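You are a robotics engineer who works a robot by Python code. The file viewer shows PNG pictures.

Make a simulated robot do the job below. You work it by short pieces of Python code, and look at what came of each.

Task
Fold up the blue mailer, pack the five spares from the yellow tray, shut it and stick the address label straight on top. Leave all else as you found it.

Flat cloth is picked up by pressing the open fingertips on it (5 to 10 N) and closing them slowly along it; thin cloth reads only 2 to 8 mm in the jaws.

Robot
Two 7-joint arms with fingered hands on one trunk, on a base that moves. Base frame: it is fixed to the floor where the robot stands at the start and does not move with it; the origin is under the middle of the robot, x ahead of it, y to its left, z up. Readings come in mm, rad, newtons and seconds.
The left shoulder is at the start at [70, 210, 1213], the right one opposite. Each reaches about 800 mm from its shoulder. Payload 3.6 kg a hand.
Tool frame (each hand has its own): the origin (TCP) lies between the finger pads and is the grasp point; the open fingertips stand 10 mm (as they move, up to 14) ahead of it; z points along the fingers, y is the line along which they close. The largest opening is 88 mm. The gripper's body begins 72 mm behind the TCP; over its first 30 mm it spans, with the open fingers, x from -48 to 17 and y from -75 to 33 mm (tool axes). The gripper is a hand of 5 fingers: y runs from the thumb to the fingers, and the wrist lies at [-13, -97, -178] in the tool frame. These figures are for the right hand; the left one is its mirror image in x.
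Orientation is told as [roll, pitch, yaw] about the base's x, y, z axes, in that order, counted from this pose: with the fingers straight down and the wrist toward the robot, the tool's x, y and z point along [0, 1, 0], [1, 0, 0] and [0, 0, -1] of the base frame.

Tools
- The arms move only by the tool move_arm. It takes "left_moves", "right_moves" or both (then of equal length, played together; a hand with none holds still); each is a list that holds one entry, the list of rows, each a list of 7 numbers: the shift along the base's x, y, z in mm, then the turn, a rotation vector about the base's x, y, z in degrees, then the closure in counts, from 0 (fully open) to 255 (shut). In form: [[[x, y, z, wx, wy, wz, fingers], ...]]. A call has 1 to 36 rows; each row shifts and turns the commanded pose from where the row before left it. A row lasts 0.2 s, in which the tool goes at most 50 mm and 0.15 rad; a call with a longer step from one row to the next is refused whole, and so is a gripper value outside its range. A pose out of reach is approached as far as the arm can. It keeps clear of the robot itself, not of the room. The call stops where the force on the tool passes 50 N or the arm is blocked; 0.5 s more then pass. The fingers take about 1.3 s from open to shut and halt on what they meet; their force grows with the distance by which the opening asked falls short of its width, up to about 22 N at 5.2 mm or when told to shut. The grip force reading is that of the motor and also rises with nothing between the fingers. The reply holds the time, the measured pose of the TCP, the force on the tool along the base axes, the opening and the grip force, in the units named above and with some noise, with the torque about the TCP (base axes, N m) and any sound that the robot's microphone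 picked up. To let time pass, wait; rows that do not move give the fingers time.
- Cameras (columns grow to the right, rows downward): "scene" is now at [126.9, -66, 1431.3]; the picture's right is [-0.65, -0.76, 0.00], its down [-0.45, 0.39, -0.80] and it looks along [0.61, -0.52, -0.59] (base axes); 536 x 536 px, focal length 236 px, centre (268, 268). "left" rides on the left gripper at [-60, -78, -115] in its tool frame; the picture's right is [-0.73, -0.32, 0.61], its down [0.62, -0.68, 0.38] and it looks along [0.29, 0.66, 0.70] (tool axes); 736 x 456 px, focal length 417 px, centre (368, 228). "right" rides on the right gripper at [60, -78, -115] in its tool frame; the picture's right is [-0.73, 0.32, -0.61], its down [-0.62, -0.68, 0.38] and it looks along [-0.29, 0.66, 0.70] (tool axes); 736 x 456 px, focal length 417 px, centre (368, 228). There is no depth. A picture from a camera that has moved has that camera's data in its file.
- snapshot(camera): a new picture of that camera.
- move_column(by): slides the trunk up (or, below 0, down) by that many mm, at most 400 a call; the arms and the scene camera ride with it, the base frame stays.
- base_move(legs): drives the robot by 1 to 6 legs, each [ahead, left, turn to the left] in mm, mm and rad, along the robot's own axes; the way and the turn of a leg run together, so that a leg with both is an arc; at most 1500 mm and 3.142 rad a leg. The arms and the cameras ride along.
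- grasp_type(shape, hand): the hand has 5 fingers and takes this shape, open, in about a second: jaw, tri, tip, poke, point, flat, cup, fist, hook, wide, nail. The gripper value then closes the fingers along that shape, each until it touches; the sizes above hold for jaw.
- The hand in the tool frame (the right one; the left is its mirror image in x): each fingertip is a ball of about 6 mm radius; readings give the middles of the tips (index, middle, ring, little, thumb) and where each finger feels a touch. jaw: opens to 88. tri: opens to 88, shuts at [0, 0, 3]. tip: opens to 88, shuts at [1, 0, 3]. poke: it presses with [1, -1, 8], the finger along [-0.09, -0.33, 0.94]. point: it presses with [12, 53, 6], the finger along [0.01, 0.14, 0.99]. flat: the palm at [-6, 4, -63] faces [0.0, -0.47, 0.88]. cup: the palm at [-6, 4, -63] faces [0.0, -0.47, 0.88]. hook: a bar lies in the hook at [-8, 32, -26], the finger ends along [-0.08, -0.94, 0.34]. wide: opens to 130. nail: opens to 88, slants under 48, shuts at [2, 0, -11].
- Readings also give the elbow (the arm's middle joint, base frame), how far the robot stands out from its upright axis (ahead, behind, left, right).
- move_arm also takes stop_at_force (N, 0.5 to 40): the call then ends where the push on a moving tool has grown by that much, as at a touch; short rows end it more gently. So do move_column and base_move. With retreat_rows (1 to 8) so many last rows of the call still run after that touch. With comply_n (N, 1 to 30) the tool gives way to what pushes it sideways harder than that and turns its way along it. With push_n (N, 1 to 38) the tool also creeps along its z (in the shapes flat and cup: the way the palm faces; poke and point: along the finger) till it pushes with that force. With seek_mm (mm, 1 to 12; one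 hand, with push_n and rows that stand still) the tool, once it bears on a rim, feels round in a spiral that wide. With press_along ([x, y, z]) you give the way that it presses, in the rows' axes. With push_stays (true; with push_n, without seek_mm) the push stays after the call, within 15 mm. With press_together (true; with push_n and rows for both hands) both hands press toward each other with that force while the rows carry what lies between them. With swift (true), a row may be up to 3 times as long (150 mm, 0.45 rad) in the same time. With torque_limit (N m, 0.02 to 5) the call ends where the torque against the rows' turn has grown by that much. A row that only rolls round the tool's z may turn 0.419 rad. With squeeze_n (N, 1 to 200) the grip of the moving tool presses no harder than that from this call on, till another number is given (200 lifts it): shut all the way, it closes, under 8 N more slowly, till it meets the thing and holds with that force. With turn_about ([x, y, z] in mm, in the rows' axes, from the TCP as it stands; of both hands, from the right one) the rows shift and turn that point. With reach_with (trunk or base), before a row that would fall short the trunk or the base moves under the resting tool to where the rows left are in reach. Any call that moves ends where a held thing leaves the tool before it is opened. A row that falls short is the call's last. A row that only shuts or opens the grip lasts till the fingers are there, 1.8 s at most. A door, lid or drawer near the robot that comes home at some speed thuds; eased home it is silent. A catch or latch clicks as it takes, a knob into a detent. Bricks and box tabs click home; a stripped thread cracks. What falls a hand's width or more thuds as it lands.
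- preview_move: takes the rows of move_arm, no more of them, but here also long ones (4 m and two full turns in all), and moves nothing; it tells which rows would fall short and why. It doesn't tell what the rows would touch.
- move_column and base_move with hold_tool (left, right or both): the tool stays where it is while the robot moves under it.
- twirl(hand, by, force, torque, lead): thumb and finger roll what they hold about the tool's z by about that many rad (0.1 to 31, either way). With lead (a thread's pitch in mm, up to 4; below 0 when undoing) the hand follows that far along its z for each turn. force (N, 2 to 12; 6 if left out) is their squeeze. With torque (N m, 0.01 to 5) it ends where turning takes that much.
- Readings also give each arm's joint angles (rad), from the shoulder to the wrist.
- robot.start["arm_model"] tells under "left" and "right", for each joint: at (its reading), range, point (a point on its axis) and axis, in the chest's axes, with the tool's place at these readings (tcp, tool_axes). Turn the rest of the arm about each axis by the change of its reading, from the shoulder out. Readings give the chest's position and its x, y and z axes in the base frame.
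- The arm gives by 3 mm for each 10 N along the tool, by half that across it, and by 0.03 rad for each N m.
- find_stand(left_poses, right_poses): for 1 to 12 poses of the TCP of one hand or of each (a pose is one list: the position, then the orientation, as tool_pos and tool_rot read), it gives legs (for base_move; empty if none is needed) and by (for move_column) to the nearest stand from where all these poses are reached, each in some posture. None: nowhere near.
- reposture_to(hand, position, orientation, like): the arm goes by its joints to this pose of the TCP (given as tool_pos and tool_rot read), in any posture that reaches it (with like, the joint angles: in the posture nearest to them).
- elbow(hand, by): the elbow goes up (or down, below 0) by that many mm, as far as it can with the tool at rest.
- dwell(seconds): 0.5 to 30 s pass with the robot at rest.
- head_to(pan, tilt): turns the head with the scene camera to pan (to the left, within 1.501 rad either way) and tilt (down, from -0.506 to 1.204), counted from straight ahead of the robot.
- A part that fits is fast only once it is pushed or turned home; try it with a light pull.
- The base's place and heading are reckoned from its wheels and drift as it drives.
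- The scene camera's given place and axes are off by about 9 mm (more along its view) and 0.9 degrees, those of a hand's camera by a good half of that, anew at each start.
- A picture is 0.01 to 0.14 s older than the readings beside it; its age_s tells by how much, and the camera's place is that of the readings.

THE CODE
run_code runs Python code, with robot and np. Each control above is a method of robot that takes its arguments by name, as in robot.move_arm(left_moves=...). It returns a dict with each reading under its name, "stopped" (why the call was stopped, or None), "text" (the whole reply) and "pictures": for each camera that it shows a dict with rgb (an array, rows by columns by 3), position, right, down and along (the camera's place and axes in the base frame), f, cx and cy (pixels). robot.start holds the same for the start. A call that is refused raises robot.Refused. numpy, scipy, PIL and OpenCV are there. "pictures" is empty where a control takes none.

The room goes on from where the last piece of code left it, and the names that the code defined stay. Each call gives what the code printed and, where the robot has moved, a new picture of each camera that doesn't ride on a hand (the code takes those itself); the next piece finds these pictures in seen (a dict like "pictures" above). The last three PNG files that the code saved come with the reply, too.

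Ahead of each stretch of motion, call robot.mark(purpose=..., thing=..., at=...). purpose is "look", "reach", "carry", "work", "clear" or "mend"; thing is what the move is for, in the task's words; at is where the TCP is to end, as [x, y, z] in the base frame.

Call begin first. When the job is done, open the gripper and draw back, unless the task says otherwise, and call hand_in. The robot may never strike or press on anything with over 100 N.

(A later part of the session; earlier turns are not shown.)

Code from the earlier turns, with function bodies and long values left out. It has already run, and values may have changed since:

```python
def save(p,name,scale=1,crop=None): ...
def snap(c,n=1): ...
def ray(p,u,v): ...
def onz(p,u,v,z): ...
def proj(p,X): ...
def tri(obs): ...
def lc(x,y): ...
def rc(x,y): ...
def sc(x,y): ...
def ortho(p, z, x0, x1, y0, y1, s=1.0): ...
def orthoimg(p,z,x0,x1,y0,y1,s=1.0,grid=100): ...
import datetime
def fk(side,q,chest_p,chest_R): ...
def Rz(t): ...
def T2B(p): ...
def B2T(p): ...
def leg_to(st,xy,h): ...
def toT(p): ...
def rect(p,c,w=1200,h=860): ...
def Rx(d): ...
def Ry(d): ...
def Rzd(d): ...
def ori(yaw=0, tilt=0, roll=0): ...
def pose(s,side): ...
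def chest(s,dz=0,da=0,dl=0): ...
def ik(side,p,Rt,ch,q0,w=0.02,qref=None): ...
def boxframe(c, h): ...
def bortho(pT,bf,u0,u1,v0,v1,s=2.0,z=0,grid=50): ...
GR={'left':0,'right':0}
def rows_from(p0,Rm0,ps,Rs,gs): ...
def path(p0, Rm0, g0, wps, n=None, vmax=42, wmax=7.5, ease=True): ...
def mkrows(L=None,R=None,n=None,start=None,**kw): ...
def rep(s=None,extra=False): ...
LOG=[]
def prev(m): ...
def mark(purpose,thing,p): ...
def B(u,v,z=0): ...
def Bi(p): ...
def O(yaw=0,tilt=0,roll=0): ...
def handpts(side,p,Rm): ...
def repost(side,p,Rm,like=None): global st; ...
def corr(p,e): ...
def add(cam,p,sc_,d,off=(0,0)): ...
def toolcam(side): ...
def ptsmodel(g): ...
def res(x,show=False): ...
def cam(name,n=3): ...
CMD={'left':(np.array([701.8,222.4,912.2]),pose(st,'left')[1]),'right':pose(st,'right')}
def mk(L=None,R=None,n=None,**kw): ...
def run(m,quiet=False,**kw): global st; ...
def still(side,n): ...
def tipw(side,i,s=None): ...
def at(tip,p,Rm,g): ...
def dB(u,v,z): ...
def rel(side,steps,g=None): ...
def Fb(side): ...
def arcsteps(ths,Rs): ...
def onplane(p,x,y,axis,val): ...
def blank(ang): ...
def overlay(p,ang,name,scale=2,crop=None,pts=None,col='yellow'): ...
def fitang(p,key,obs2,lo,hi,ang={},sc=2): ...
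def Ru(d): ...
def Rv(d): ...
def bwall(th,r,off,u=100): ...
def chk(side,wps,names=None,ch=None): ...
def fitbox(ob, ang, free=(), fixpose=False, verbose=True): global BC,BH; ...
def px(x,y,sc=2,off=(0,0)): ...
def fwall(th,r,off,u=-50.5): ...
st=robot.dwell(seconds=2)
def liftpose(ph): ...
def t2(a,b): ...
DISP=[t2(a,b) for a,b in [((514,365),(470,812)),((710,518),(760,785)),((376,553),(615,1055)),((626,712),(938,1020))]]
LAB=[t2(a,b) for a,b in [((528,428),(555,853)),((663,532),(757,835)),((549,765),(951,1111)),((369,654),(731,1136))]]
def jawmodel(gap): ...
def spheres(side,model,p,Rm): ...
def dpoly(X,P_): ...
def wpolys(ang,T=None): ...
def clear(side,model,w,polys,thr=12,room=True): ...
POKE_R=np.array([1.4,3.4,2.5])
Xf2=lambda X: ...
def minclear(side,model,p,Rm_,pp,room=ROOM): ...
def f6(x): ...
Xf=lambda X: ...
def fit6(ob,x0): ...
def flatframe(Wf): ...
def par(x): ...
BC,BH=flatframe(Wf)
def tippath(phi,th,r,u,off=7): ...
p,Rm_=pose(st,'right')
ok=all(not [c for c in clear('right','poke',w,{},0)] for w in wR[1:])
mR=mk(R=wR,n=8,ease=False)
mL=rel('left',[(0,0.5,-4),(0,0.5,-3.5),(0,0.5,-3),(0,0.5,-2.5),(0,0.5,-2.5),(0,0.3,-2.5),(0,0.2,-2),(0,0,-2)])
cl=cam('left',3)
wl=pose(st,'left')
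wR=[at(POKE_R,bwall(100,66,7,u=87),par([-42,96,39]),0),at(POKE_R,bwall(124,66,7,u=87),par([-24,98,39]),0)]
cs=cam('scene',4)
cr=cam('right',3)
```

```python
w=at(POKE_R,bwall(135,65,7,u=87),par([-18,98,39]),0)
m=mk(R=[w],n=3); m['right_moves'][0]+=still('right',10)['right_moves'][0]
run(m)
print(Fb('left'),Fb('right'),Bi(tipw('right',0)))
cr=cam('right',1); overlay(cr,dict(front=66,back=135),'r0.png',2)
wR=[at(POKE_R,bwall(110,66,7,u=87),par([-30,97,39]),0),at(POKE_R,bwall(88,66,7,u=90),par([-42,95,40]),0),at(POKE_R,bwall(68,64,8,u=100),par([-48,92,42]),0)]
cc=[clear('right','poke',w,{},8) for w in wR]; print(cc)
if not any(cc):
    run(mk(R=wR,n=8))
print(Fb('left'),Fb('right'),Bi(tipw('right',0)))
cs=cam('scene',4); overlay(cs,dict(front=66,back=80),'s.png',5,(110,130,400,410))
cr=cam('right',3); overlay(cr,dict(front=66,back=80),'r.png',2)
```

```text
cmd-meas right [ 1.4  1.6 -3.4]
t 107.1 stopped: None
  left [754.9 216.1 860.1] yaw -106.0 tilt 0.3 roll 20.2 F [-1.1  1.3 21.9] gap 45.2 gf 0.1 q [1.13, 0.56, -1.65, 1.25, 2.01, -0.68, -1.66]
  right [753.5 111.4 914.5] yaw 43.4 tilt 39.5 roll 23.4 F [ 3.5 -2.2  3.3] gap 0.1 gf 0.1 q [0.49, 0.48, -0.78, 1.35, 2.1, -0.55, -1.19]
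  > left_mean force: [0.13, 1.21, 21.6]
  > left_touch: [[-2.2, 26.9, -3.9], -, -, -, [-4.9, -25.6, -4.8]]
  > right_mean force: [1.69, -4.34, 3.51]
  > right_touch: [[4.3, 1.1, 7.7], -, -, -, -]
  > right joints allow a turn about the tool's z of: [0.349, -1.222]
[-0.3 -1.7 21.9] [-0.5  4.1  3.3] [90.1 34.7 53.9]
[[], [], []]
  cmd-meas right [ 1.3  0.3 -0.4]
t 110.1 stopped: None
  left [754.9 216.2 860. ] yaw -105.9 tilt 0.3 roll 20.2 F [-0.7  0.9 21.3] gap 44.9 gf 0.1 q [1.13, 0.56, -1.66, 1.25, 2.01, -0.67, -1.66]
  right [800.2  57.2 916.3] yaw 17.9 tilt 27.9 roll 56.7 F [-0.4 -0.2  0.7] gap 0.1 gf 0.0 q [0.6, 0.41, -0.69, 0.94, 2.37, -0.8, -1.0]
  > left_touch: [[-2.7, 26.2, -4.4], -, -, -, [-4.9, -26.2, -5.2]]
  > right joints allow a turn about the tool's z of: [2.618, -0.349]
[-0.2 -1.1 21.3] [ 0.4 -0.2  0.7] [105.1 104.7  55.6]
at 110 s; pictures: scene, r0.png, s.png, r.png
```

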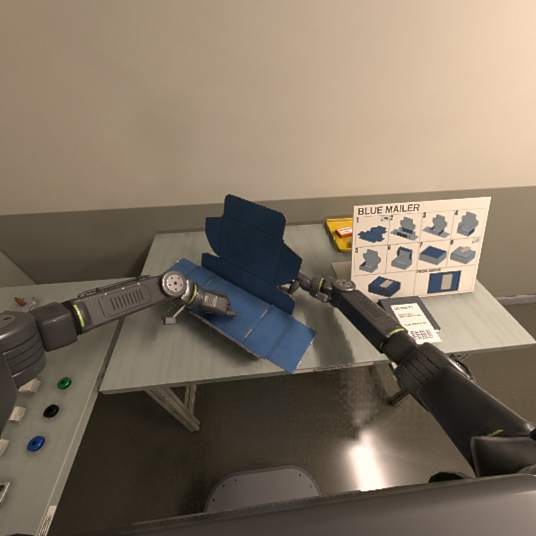

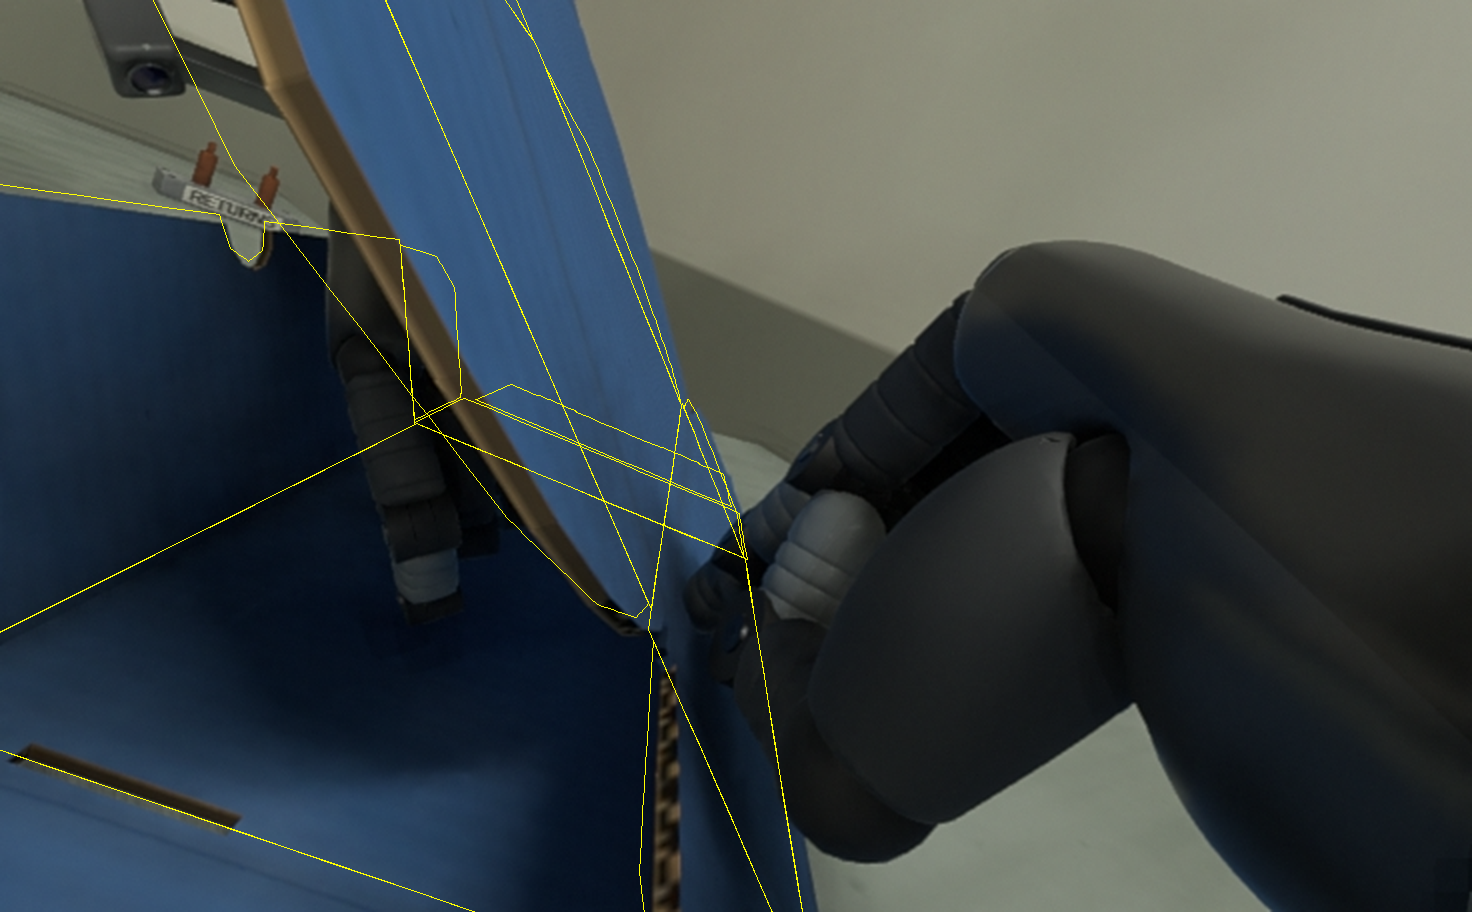

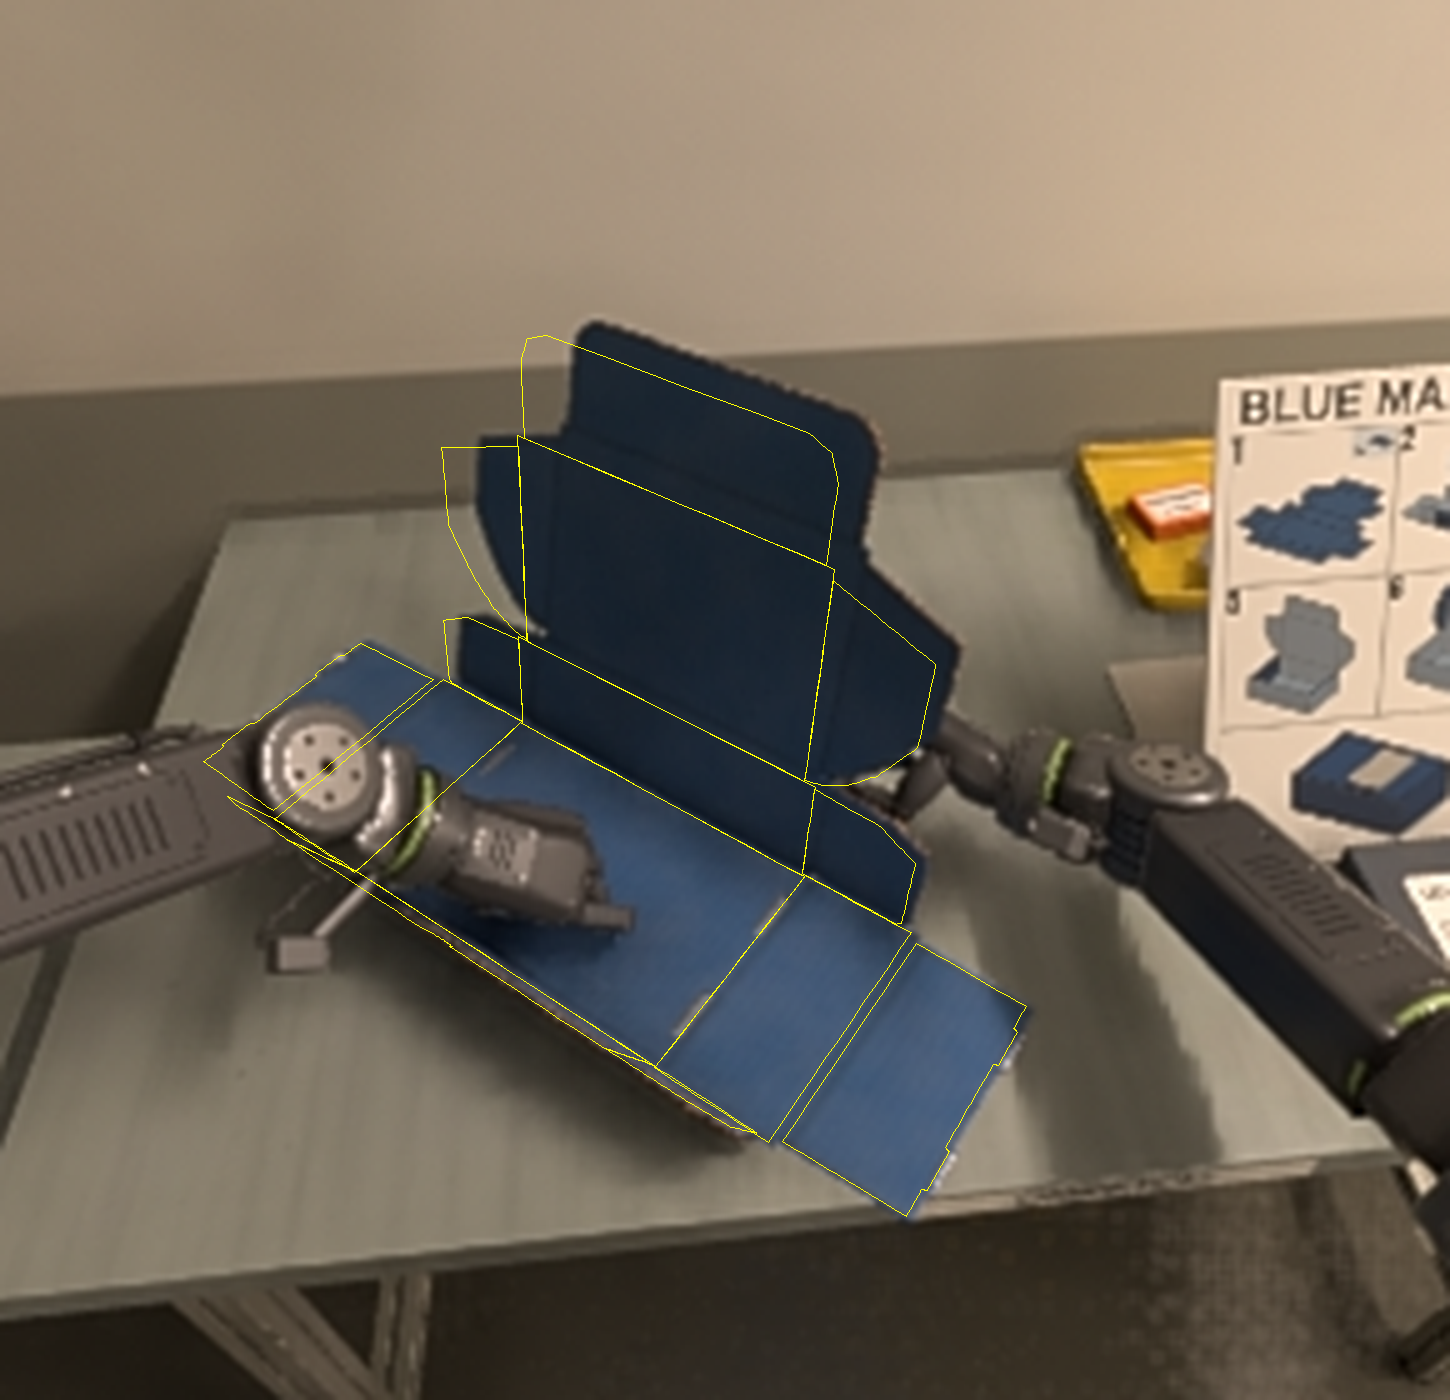

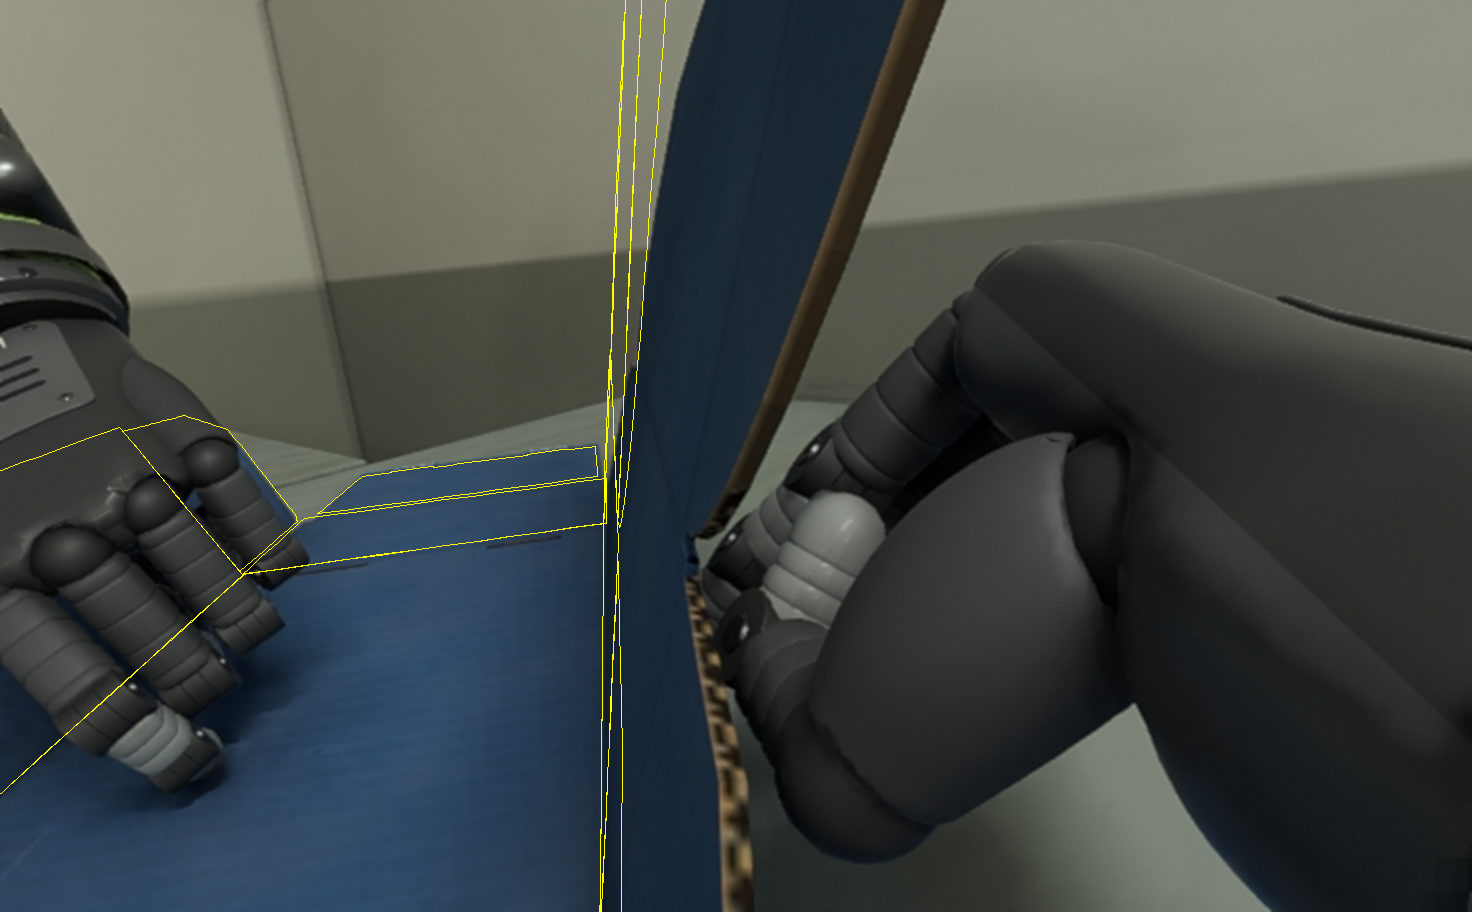

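```python
import inspect
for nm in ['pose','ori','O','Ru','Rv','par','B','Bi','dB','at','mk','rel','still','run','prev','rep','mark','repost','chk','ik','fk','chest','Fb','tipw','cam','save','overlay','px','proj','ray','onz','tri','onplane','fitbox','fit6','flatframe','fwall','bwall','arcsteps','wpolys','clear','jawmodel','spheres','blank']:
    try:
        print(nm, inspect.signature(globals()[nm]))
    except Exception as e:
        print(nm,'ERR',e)
print(BC,BH,CMD,GR)
print(st['text'])
p=cam('scene',3)
save(p,'s.png',2)
```

```text
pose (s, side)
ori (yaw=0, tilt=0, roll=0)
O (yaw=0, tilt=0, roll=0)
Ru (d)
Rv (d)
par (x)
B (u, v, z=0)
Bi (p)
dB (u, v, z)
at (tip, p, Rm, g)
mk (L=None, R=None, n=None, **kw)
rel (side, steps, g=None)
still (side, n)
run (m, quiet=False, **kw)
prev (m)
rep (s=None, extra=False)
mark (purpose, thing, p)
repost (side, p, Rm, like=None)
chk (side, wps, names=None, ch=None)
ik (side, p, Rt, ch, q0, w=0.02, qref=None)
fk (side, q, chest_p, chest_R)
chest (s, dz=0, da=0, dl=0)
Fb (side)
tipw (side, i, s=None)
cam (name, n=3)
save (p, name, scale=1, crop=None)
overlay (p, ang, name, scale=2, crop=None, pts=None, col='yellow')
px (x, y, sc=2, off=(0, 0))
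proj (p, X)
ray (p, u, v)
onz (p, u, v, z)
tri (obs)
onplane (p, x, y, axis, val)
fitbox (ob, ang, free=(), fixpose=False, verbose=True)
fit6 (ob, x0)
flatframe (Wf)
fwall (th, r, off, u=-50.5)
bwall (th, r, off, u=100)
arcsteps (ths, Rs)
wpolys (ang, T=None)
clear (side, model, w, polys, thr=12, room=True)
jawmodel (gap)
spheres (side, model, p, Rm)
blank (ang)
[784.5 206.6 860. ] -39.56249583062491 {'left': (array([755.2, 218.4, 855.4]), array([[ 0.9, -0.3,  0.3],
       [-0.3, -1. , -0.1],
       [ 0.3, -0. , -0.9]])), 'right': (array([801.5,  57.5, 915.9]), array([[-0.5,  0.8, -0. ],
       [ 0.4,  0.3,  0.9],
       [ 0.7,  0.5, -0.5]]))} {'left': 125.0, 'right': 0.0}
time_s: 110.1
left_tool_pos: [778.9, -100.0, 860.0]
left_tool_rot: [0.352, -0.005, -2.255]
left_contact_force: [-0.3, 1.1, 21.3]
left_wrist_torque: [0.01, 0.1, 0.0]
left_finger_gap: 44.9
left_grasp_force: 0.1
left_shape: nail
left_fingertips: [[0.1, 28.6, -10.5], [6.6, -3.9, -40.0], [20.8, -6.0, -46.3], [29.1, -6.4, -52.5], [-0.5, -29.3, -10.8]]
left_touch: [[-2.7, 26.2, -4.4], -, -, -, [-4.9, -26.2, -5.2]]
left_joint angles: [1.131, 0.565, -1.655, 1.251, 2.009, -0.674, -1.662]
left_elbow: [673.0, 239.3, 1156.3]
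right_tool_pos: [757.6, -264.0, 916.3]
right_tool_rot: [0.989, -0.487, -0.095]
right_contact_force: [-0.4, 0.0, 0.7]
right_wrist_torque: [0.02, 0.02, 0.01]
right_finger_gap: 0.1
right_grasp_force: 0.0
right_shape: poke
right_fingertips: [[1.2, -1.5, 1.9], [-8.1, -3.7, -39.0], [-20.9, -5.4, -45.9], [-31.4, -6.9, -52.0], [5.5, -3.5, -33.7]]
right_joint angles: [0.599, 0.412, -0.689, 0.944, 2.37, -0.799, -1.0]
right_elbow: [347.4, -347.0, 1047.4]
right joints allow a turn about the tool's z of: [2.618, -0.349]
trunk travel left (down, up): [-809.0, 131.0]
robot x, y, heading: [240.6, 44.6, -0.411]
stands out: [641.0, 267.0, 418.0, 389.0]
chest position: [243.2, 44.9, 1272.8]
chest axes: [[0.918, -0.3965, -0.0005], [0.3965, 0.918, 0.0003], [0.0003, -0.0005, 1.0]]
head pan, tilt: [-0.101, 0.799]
at 110 s; pictures: s.png
```

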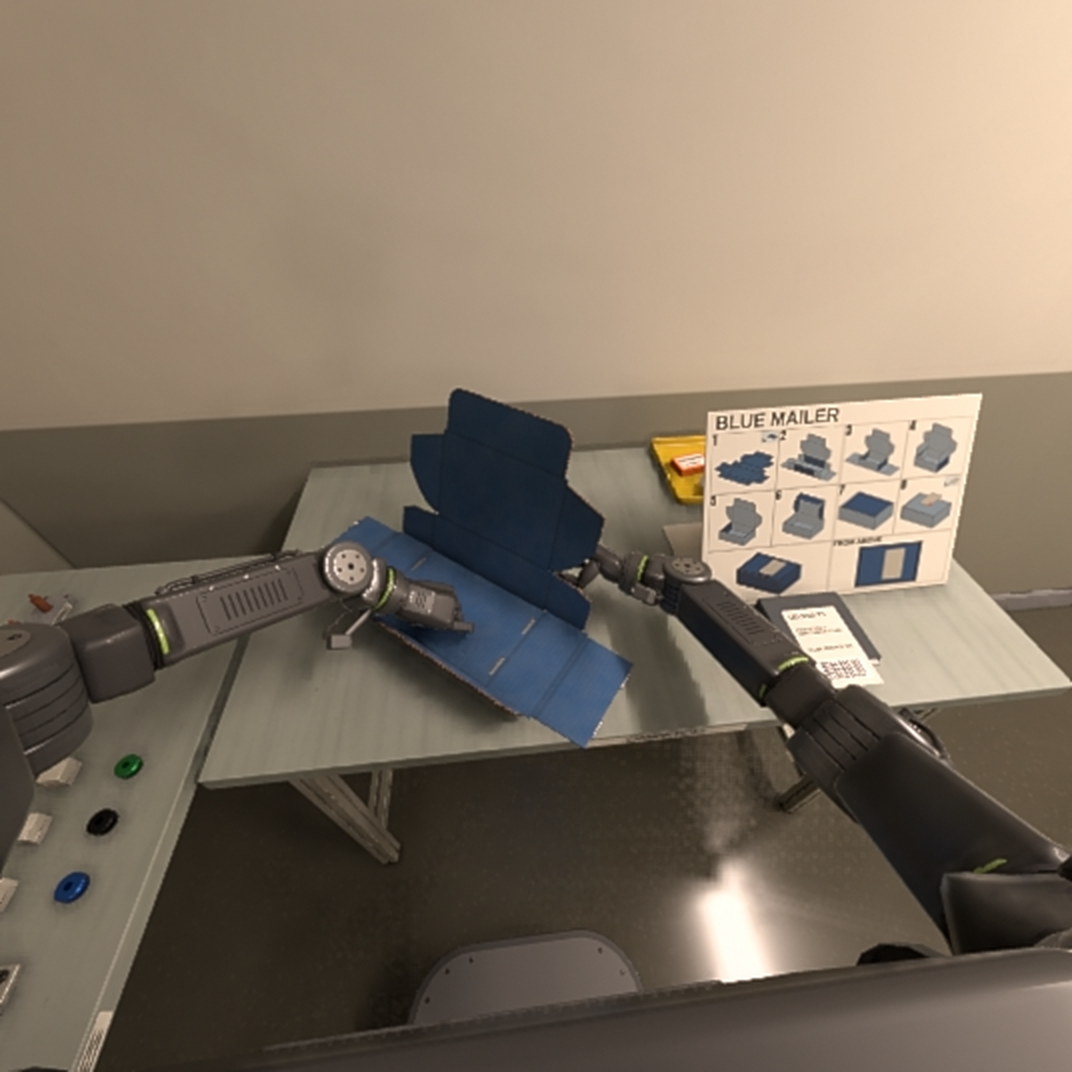

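```python
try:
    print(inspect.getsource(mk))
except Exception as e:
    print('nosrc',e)
import dis
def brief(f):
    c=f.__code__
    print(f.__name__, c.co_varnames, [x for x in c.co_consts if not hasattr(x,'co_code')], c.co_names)
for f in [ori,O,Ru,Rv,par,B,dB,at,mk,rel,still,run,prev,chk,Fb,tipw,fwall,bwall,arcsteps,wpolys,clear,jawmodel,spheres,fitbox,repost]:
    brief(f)
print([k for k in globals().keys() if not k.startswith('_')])
ang=dict(front=65,back=70)
overlay(p,ang,'o.png',5,(110,130,400,410))
```

```text
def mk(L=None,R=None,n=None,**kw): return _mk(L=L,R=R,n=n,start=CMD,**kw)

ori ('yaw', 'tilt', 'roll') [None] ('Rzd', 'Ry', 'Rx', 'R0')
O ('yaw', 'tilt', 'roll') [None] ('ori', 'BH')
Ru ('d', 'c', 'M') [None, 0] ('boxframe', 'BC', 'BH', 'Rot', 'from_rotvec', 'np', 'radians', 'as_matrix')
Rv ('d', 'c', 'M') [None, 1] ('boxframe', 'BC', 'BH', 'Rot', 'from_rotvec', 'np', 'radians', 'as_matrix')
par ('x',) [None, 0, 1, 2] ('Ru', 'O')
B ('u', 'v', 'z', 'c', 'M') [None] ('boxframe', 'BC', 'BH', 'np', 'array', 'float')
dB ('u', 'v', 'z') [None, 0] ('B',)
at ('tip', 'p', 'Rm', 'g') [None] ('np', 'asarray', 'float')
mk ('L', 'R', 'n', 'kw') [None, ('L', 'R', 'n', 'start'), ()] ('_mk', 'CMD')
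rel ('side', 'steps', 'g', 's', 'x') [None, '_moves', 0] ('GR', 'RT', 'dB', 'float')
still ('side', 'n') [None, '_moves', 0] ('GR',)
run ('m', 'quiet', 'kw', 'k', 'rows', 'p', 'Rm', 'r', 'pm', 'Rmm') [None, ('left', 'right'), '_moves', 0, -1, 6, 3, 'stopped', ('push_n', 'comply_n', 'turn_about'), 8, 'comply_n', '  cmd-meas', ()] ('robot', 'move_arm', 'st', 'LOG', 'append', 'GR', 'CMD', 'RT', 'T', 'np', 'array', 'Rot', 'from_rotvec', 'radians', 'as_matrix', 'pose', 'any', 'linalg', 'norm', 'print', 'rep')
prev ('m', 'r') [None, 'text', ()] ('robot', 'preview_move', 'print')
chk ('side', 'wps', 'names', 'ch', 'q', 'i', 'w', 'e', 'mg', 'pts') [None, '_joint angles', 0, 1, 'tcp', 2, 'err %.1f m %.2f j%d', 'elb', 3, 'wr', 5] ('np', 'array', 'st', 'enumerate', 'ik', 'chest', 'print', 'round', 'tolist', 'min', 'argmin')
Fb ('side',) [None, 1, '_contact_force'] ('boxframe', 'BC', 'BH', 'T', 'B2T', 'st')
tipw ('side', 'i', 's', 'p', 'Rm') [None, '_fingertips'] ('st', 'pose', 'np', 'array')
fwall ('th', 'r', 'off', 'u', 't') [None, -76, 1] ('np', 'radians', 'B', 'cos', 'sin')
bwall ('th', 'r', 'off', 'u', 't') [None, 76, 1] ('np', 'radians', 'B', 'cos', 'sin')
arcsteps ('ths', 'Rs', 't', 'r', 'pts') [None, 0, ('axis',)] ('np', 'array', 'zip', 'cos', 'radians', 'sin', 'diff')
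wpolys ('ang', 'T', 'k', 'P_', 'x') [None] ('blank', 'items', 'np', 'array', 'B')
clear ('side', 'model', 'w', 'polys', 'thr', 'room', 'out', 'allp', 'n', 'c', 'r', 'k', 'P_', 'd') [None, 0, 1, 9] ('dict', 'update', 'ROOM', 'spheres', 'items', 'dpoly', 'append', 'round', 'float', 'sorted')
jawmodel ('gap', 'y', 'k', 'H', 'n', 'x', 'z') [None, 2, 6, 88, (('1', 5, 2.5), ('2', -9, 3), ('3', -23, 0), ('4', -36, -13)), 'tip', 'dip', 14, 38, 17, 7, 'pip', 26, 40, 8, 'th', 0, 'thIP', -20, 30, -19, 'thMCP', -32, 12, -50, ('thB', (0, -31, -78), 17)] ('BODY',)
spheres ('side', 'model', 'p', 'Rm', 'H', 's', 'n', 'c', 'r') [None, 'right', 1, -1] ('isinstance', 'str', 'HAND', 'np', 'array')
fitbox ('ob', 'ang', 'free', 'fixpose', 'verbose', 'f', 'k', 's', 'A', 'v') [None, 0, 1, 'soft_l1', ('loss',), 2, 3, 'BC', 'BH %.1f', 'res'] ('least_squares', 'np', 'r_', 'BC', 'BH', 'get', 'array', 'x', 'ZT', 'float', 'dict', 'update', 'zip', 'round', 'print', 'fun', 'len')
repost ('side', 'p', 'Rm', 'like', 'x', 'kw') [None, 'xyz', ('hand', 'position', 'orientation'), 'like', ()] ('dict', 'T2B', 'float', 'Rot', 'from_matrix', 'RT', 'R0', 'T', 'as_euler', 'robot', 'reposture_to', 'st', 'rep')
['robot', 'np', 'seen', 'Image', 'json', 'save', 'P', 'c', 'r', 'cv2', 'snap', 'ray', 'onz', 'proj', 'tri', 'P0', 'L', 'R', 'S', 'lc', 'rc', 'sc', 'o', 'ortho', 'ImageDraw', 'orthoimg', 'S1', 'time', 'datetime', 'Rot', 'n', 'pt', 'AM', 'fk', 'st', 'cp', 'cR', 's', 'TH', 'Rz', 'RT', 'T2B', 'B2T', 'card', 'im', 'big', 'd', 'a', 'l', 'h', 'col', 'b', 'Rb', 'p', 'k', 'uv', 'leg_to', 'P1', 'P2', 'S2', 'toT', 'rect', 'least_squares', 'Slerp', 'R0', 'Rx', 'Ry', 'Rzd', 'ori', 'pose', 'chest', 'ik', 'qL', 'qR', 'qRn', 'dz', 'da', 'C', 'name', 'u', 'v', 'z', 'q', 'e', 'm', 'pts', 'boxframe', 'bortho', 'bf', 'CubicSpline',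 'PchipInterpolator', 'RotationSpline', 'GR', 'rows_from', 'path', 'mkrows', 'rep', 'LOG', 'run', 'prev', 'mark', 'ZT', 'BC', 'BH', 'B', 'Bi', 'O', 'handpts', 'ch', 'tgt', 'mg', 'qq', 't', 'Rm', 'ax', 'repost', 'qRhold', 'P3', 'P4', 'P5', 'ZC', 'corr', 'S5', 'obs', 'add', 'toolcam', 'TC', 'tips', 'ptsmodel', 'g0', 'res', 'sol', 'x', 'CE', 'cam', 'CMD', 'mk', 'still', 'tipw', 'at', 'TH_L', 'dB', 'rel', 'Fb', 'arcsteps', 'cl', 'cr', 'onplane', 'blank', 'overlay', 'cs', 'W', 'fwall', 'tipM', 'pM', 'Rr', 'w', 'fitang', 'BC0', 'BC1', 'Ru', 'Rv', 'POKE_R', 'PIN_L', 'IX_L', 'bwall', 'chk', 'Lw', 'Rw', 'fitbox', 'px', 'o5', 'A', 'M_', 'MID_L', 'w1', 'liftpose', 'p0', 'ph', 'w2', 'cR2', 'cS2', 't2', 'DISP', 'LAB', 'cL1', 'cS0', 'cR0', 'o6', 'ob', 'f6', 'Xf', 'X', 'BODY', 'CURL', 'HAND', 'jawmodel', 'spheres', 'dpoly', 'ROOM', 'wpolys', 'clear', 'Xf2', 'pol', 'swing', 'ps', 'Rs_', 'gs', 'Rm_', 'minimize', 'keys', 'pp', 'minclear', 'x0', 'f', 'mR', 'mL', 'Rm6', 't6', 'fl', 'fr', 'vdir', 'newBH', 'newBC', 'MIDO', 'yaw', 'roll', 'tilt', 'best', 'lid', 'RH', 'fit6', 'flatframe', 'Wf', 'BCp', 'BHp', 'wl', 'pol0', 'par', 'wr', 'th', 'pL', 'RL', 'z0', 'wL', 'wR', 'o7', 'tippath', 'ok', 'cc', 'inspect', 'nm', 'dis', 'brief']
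at 110 s; pictures: o.png
```

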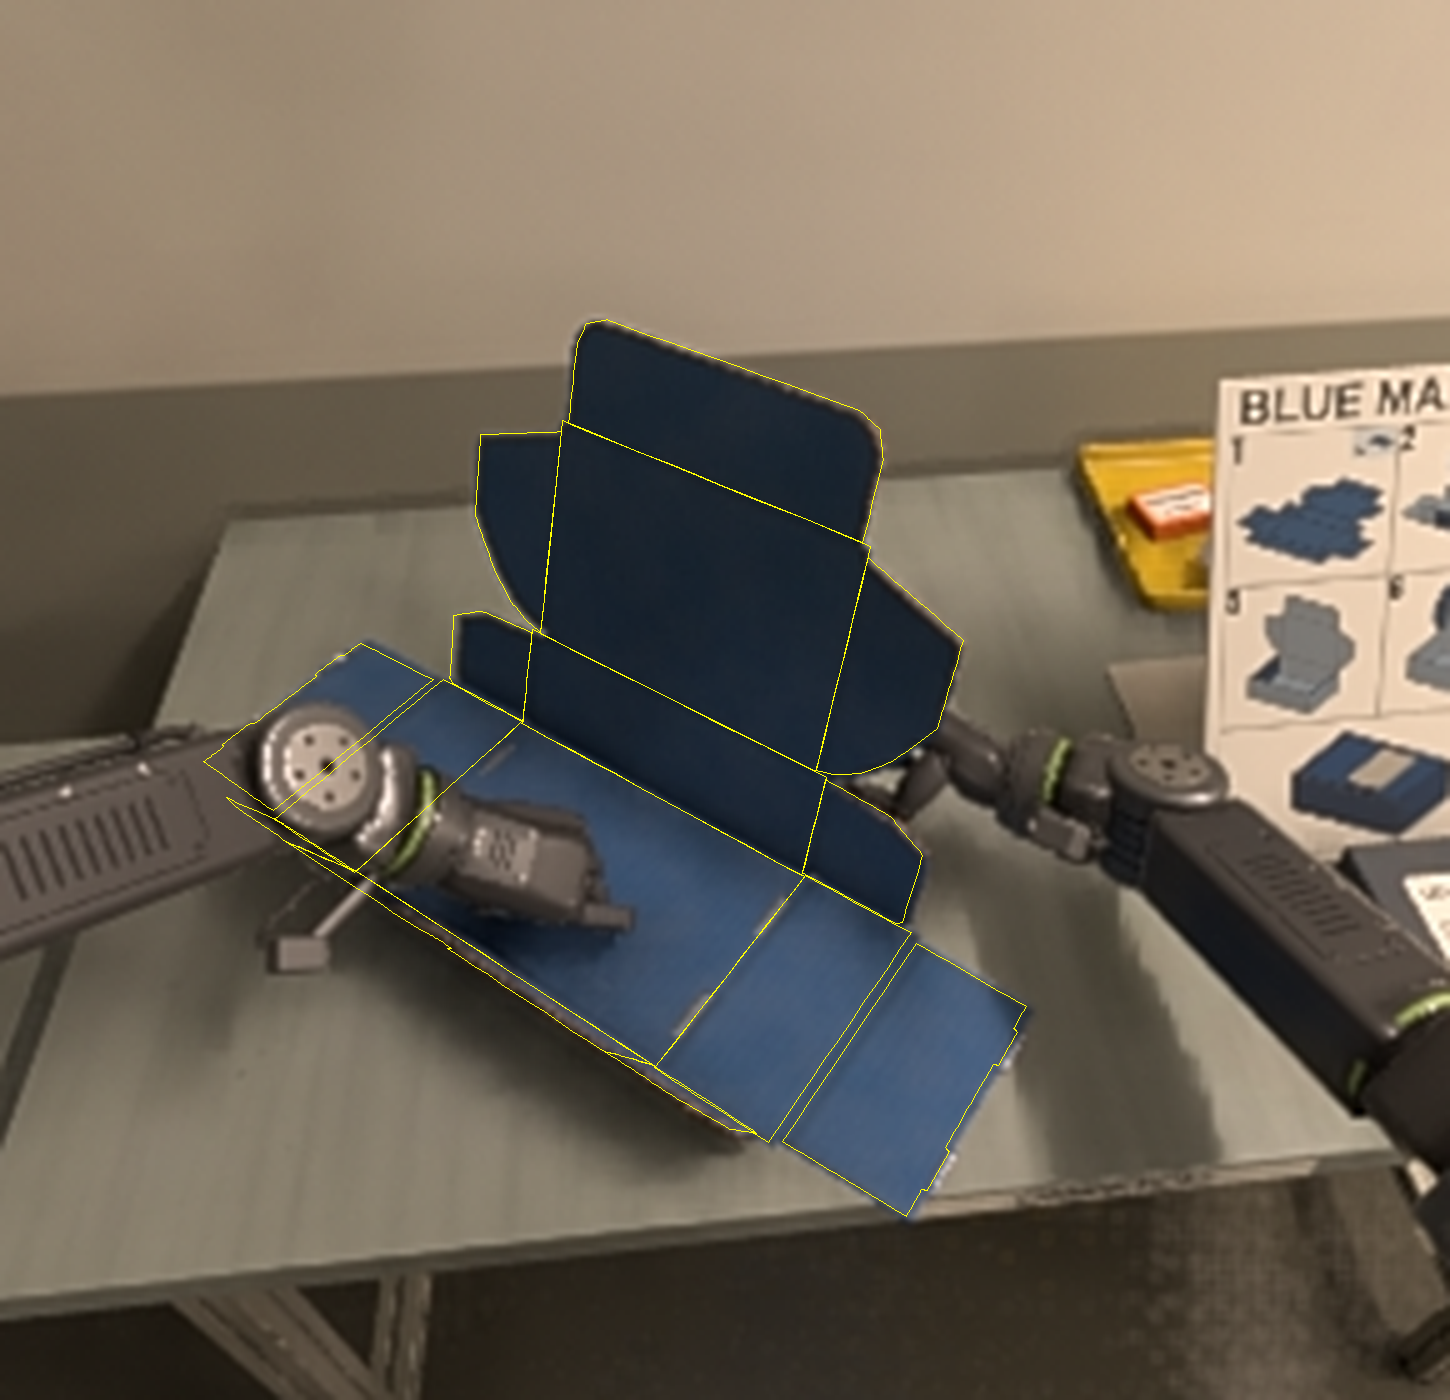

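```python
print(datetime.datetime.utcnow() if hasattr(datetime,'datetime') else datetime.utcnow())
Mb=boxframe(BC,BH)[1]
for s in LOG[-9:]:
    p_,R_=pose(s,'right'); t=Bi(p_+R_@np.array(POKE_R)); F=Mb.T@B2T(s['right_contact_force'])
    r=np.hypot(t[1]-76,t[2]-1); th=np.degrees(np.arctan2(t[2]-1,t[1]-76))+np.degrees(np.arcsin(min(1,7/r)))
    print(s['time_s'],'tip',t,'r %.1f th %.1f'%(r,th),'F',F,s['stopped'],[l for l in s['text'].split('\n') if 'right_touch' in l or 'sound' in l], 'FL',Mb.T@B2T(s['left_contact_force']))
cr=cam('right',3); overlay(cr,dict(front=65,back=70),'r.png',2)
cl=cam('left',3); overlay(cl,dict(front=65,back=70),'l.png',2)
```

```text
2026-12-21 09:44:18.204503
90.1 tip [129.3  55.4  55.6] r 58.3 th 117.6 F [-0.4  1.  -0.1] None ['right_touch: [-, -, -, -, [18.0, -25.5, -65.8]]'] FL [-0.2 -0.8  0.7]
92.3 tip [128.9  55.2  55.5] r 58.3 th 117.8 F [-1.2  0.4 -0.2] None [] FL [-0.1 -0.   0. ]
96.2 tip [129.3  55.1  55.2] r 58.0 th 118.0 F [ 0.5  0.3 -2.2] None ['right_touch: [[13.9, 20.7, -53.6], -, -, -, [17.8, -25.0, -65.5]]'] FL [-0.8  0.7  5.2]
98.4 tip [106.9  87.5  61.1] r 61.2 th 85.7 F [ 7.2  6.2 -9.5] None ['right_touch: [[7.6, 2.8, -14.1], -, -, -, [18.3, -25.6, -62.2]]'] FL [-5.3 -2.2 38.2]
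100.3 tip [ 91.6 125.6  85.3] r 97.8 th 63.6 F [ 0.8  0.7 -4.1] None ['right_touch: [[6.2, 1.4, 4.1], -, -, -, [17.6, -26.9, -61.6]]'] FL [-3.3 -2.6 14.3]
102.5 tip [87.5 94.3 67.1] r 68.6 th 80.4 F [0.4 4.1 1.6] None ['right_touch: [[3.7, 1.8, 7.0], -, -, -, -]'] FL [-2.9 -1.7 22.1]
104.4 tip [87.8 43.8 63. ] r 69.8 th 123.2 F [0.  1.8 0.7] None ['right_touch: [[4.1, 0.0, 7.6], -, -, -, -]'] FL [-0.6 -1.7 21.4]
107.1 tip [89.2 34.9 55.3] r 68.1 th 133.0 F [-0.5  4.1  3.3] None ['right_touch: [[4.3, 1.1, 7.7], -, -, -, -]'] FL [-0.3 -1.7 21.9]
110.1 tip [101.  106.6  57.7] r 64.4 th 67.9 F [ 0.4 -0.2  0.7] None [] FL [-0.2 -1.1 21.3]
at 110 s; pictures: r.png, l.png
```

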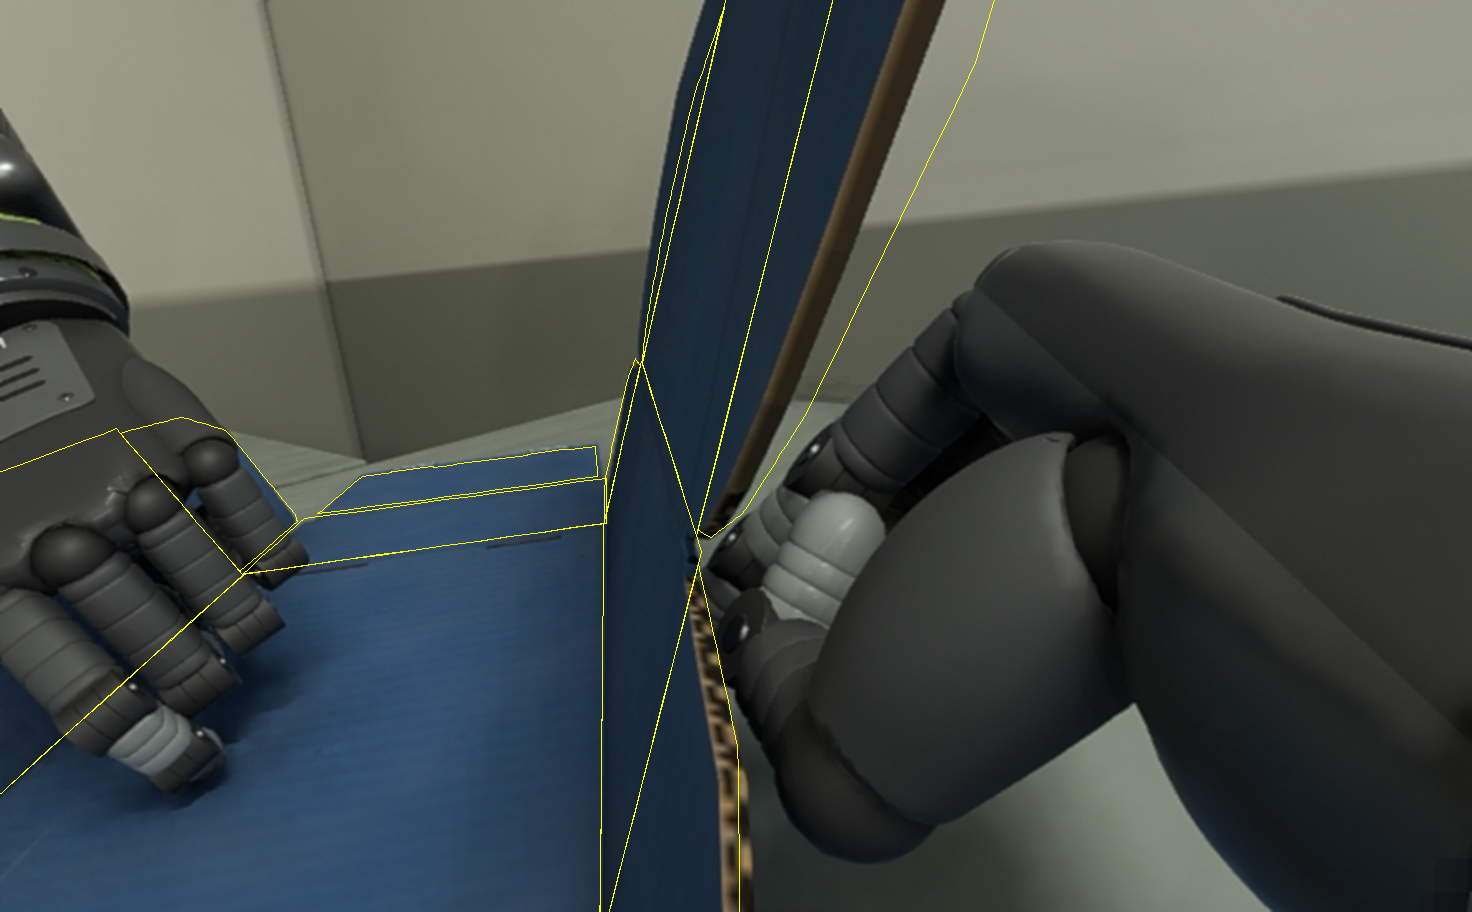

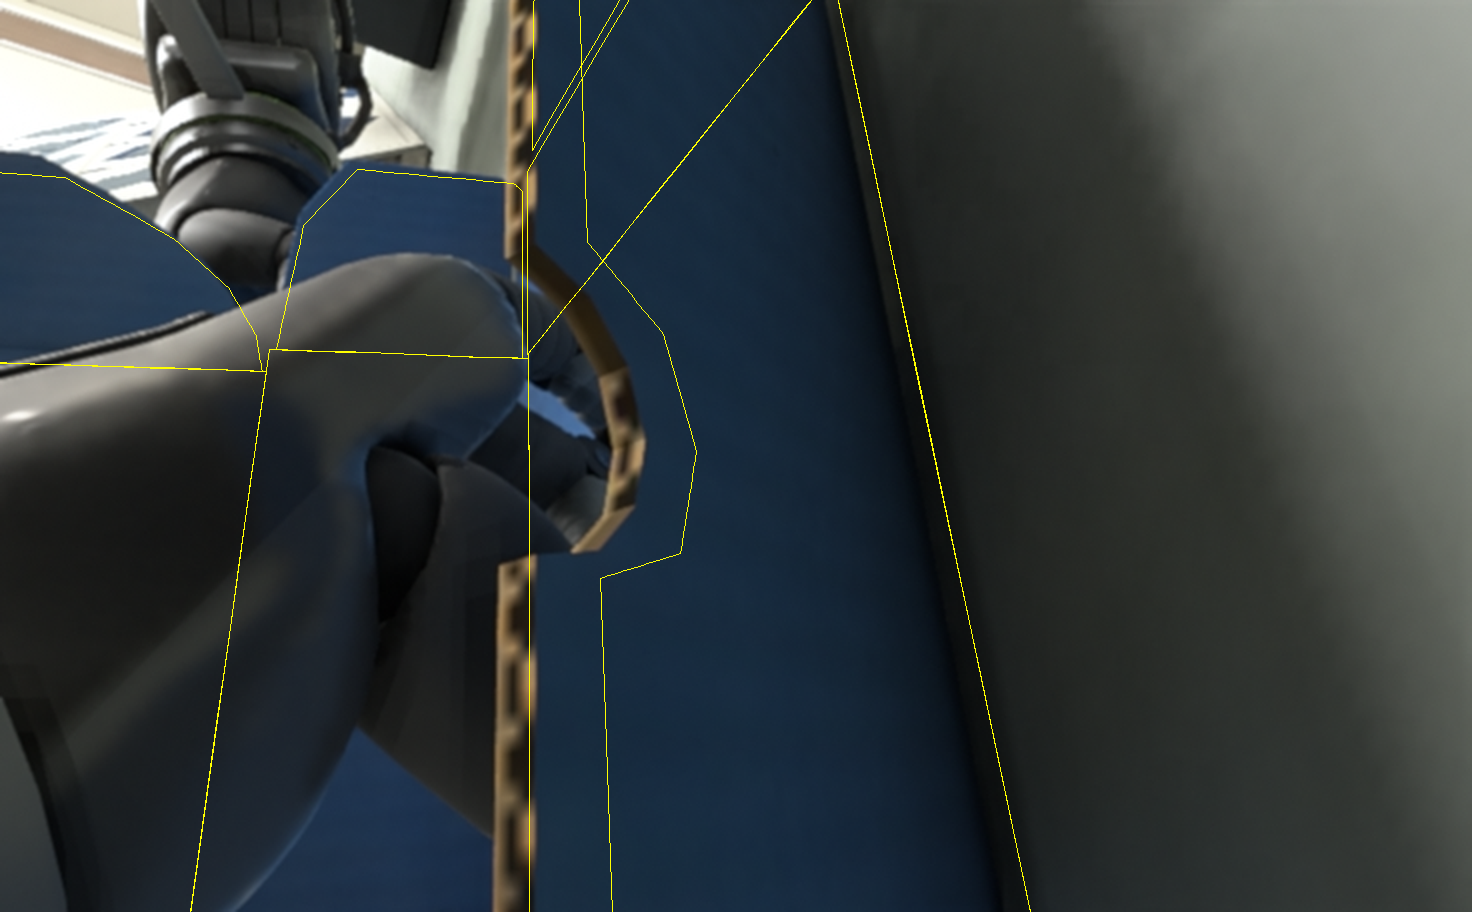

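```python
def earpt(fb,sg,th,al,r,s,off):
    # fb=+1 back, -1 front ; sg=+1 right, -1 left ; box coords of ball centre
    t=np.radians(th); a=np.radians(al)
    rh=np.array([0,fb*np.cos(t),np.sin(t)]); nh=np.array([0,-fb*np.sin(t),np.cos(t)]); uh=np.array([sg,0,0.])
    return np.array([sg*117,fb*76,1.])+r*rh+s*(uh*np.cos(a)+nh*np.sin(a))+off*(uh*np.sin(a)-nh*np.cos(a))
def handhand(wl,ml,wr,mr,k=3):
    o=[]
    for n1,c1,r1 in spheres('left',ml,wl[0],wl[1]):
        for n2,c2,r2 in spheres('right',mr,wr[0],wr[1]):
            o.append((round(float(np.linalg.norm(c1-c2)-r1-r2)),n1,n2))
    return sorted(o)[:k]
ANG=dict(front=67,back=71)
wL=pose(st,'left')
seq=[((135,112,45),[-48,92,42],0,71),
     (earpt(1,1,71,0,22,58,14),[-42,90,42],0,71),
     (earpt(1,1,78,5,22,58,7),[-38,90,42],5,78),
     (earpt(1,1,76,30,22,58,7),[-30,90,42],30,76),
     (earpt(1,1,74,60,22,58,7),[-20,90,40],60,74),
     (earpt(1,1,72,90,22,58,7),[-8,88,38],90,72),
     (earpt(1,1,71,115,22,58,7),[2,86,36],115,71),
     (earpt(1,1,70,137,22,58,7),[10,84,34],137,70)]
W=[]
for pt_,o_,al,th_ in seq:
    w=at(POKE_R,B(*pt_),par(o_),0); W.append(w)
    print(np.round(pt_),clear('right','poke',w,wpolys(dict(ANG,back=th_,earBR=al)),12),handhand(wL,'nail44',w,'poke',1))
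chk('right',W)
m=mk(R=W,vmax=22); print(len(m['right_moves'][0])); r=prev(m)
```

```text
[135 112  45] [(8, 'thIP', 'earBR'), (11, 'wrist', 'card')] [(143, 'pip', 'tip')]
[175.  96.  17.] [(5, 'wrist', 'table'), (7, 'dip4', 'table'), (7, 'wrist', 'dispside'), (8, 'thIP', 'earBR'), (8, 'tip', 'earBR'), (10, 'wrist', 'disp'), (11, 'flange', 'table'), (11, 'tip', 'table'), (12, 'dip', 'earBR')] [(154, 'pip', 'tip')]
[175.  82.  22.] [(1, 'tip', 'earBR'), (6, 'dip', 'earBR'), (6, 'thIP', 'earBR')] [(144, 'pip', 'tip')]
[171.  59.  28.] [(1, 'tip', 'earBR'), (5, 'dip', 'earBR'), (11, 'pip', 'earBR'), (12, 'thIP', 'earBR')] [(125, 'pip', 'tip')]
[152.  37.  35.] [(1, 'tip', 'earBR'), (4, 'dip', 'earBR'), (6, 'pip2', 'earBR'), (7, 'pip', 'earBR')] [(97, 'pip', 'tip')]
[124.  28.  40.] [(-1, 'pip2', 'earBR'), (1, 'tip', 'earBR'), (3, 'pip3', 'earBR'), (4, 'dip', 'earBR'), (8, 'pip', 'earBR'), (11, 'pip4', 'earBR')] [(69, 'pip', 'tip')]
[99. 31. 40.] [(-2, 'pip3', 'earBR'), (0, 'pip2', 'earBR'), (1, 'tip', 'earBR'), (3, 'pip4', 'earBR'), (7, 'dip', 'earBR')] [(54, 'pip', 'tip')]
[79. 42. 37.] [(0, 'pip3', 'earBR'), (1, 'tip', 'earBR'), (3, 'pip4', 'earBR'), (5, 'pip2', 'earBR'), (9, 'dip', 'earBR'), (10, 'dip4', 'earBR'), (11, 'dip3', 'earBR'), (12, 'dip2', 'earBR')] [(53, 'pip', 'dip')]
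r 0 tcp [782.8  27.6 903.6] [0.47, 0.31, -0.29, 0.93, 2.0, -1.0, -0.92] err 0.0 m 0.41 j6 elb [ 431.3 -157.1 1023.5] wr [ 710.  -159.3  934.2]
r 1 tcp [745.3   6.6 876. ] [0.3, 0.33, -0.17, 1.1, 1.9, -0.99, -0.98] err 0.0 m 0.42 j6 elb [ 385.7 -164.8 1002.4] wr [ 665.6 -175.3  917.5]
r 2 tcp [734.3  15.1 880.9] [0.23, 0.32, -0.16, 1.23, 1.84, -0.95, -0.97] err 0.0 m 0.46 j6 elb [ 368.1 -164.7  995.6] wr [ 652.3 -164.8  926.1]
r 3 tcp [719.4  33.5 886.8] [0.15, 0.33, -0.18, 1.39, 1.77, -0.86, -1.0] err 0.0 m 0.55 j6 elb [ 344.7 -164.4  988.6] wr [ 632.1 -142.1  938.7]
r 4 tcp [714.5  61.7 894.3] [0.13, 0.34, -0.27, 1.53, 1.62, -0.74, -0.98] err 0.0 m 0.67 j6 elb [ 338.1 -167.1  987.9] wr [ 623.1 -107.3  959.4]
r 5 tcp [725.   89.4 899.5] [0.16, 0.36, -0.42, 1.62, 1.37, -0.57, -0.88] err 0.0 m 0.77 j2 elb [ 346.9 -169.7  990.9] wr [619.8 -65.1 978.3]
r 6 tcp [743.3 106.9 899.9] [0.22, 0.35, -0.52, 1.62, 1.09, -0.47, -0.74] err 0.0 m 0.75 j2 elb [ 362.6 -163.4  993.4] wr [624.1 -32.4 986.7]
r 7 tcp [763.9 115.1 897.3] [0.26, 0.3, -0.56, 1.58, 0.84, -0.42, -0.64] err 0.0 m 0.71 j2 elb [ 374.6 -148.5  993. ] wr [632.   -9.6 988. ]
12
every row is in reach
right fingertips at the last pose, as now bent (base frame): [[746.0, -195.0, 896.0], [724.0, -208.0, 930.0], [722.0, -222.0, 936.0], [721.0, -232.0, 942.0], [722.0, -196.0, 924.0]]
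at 110 s; pictures: scene
```

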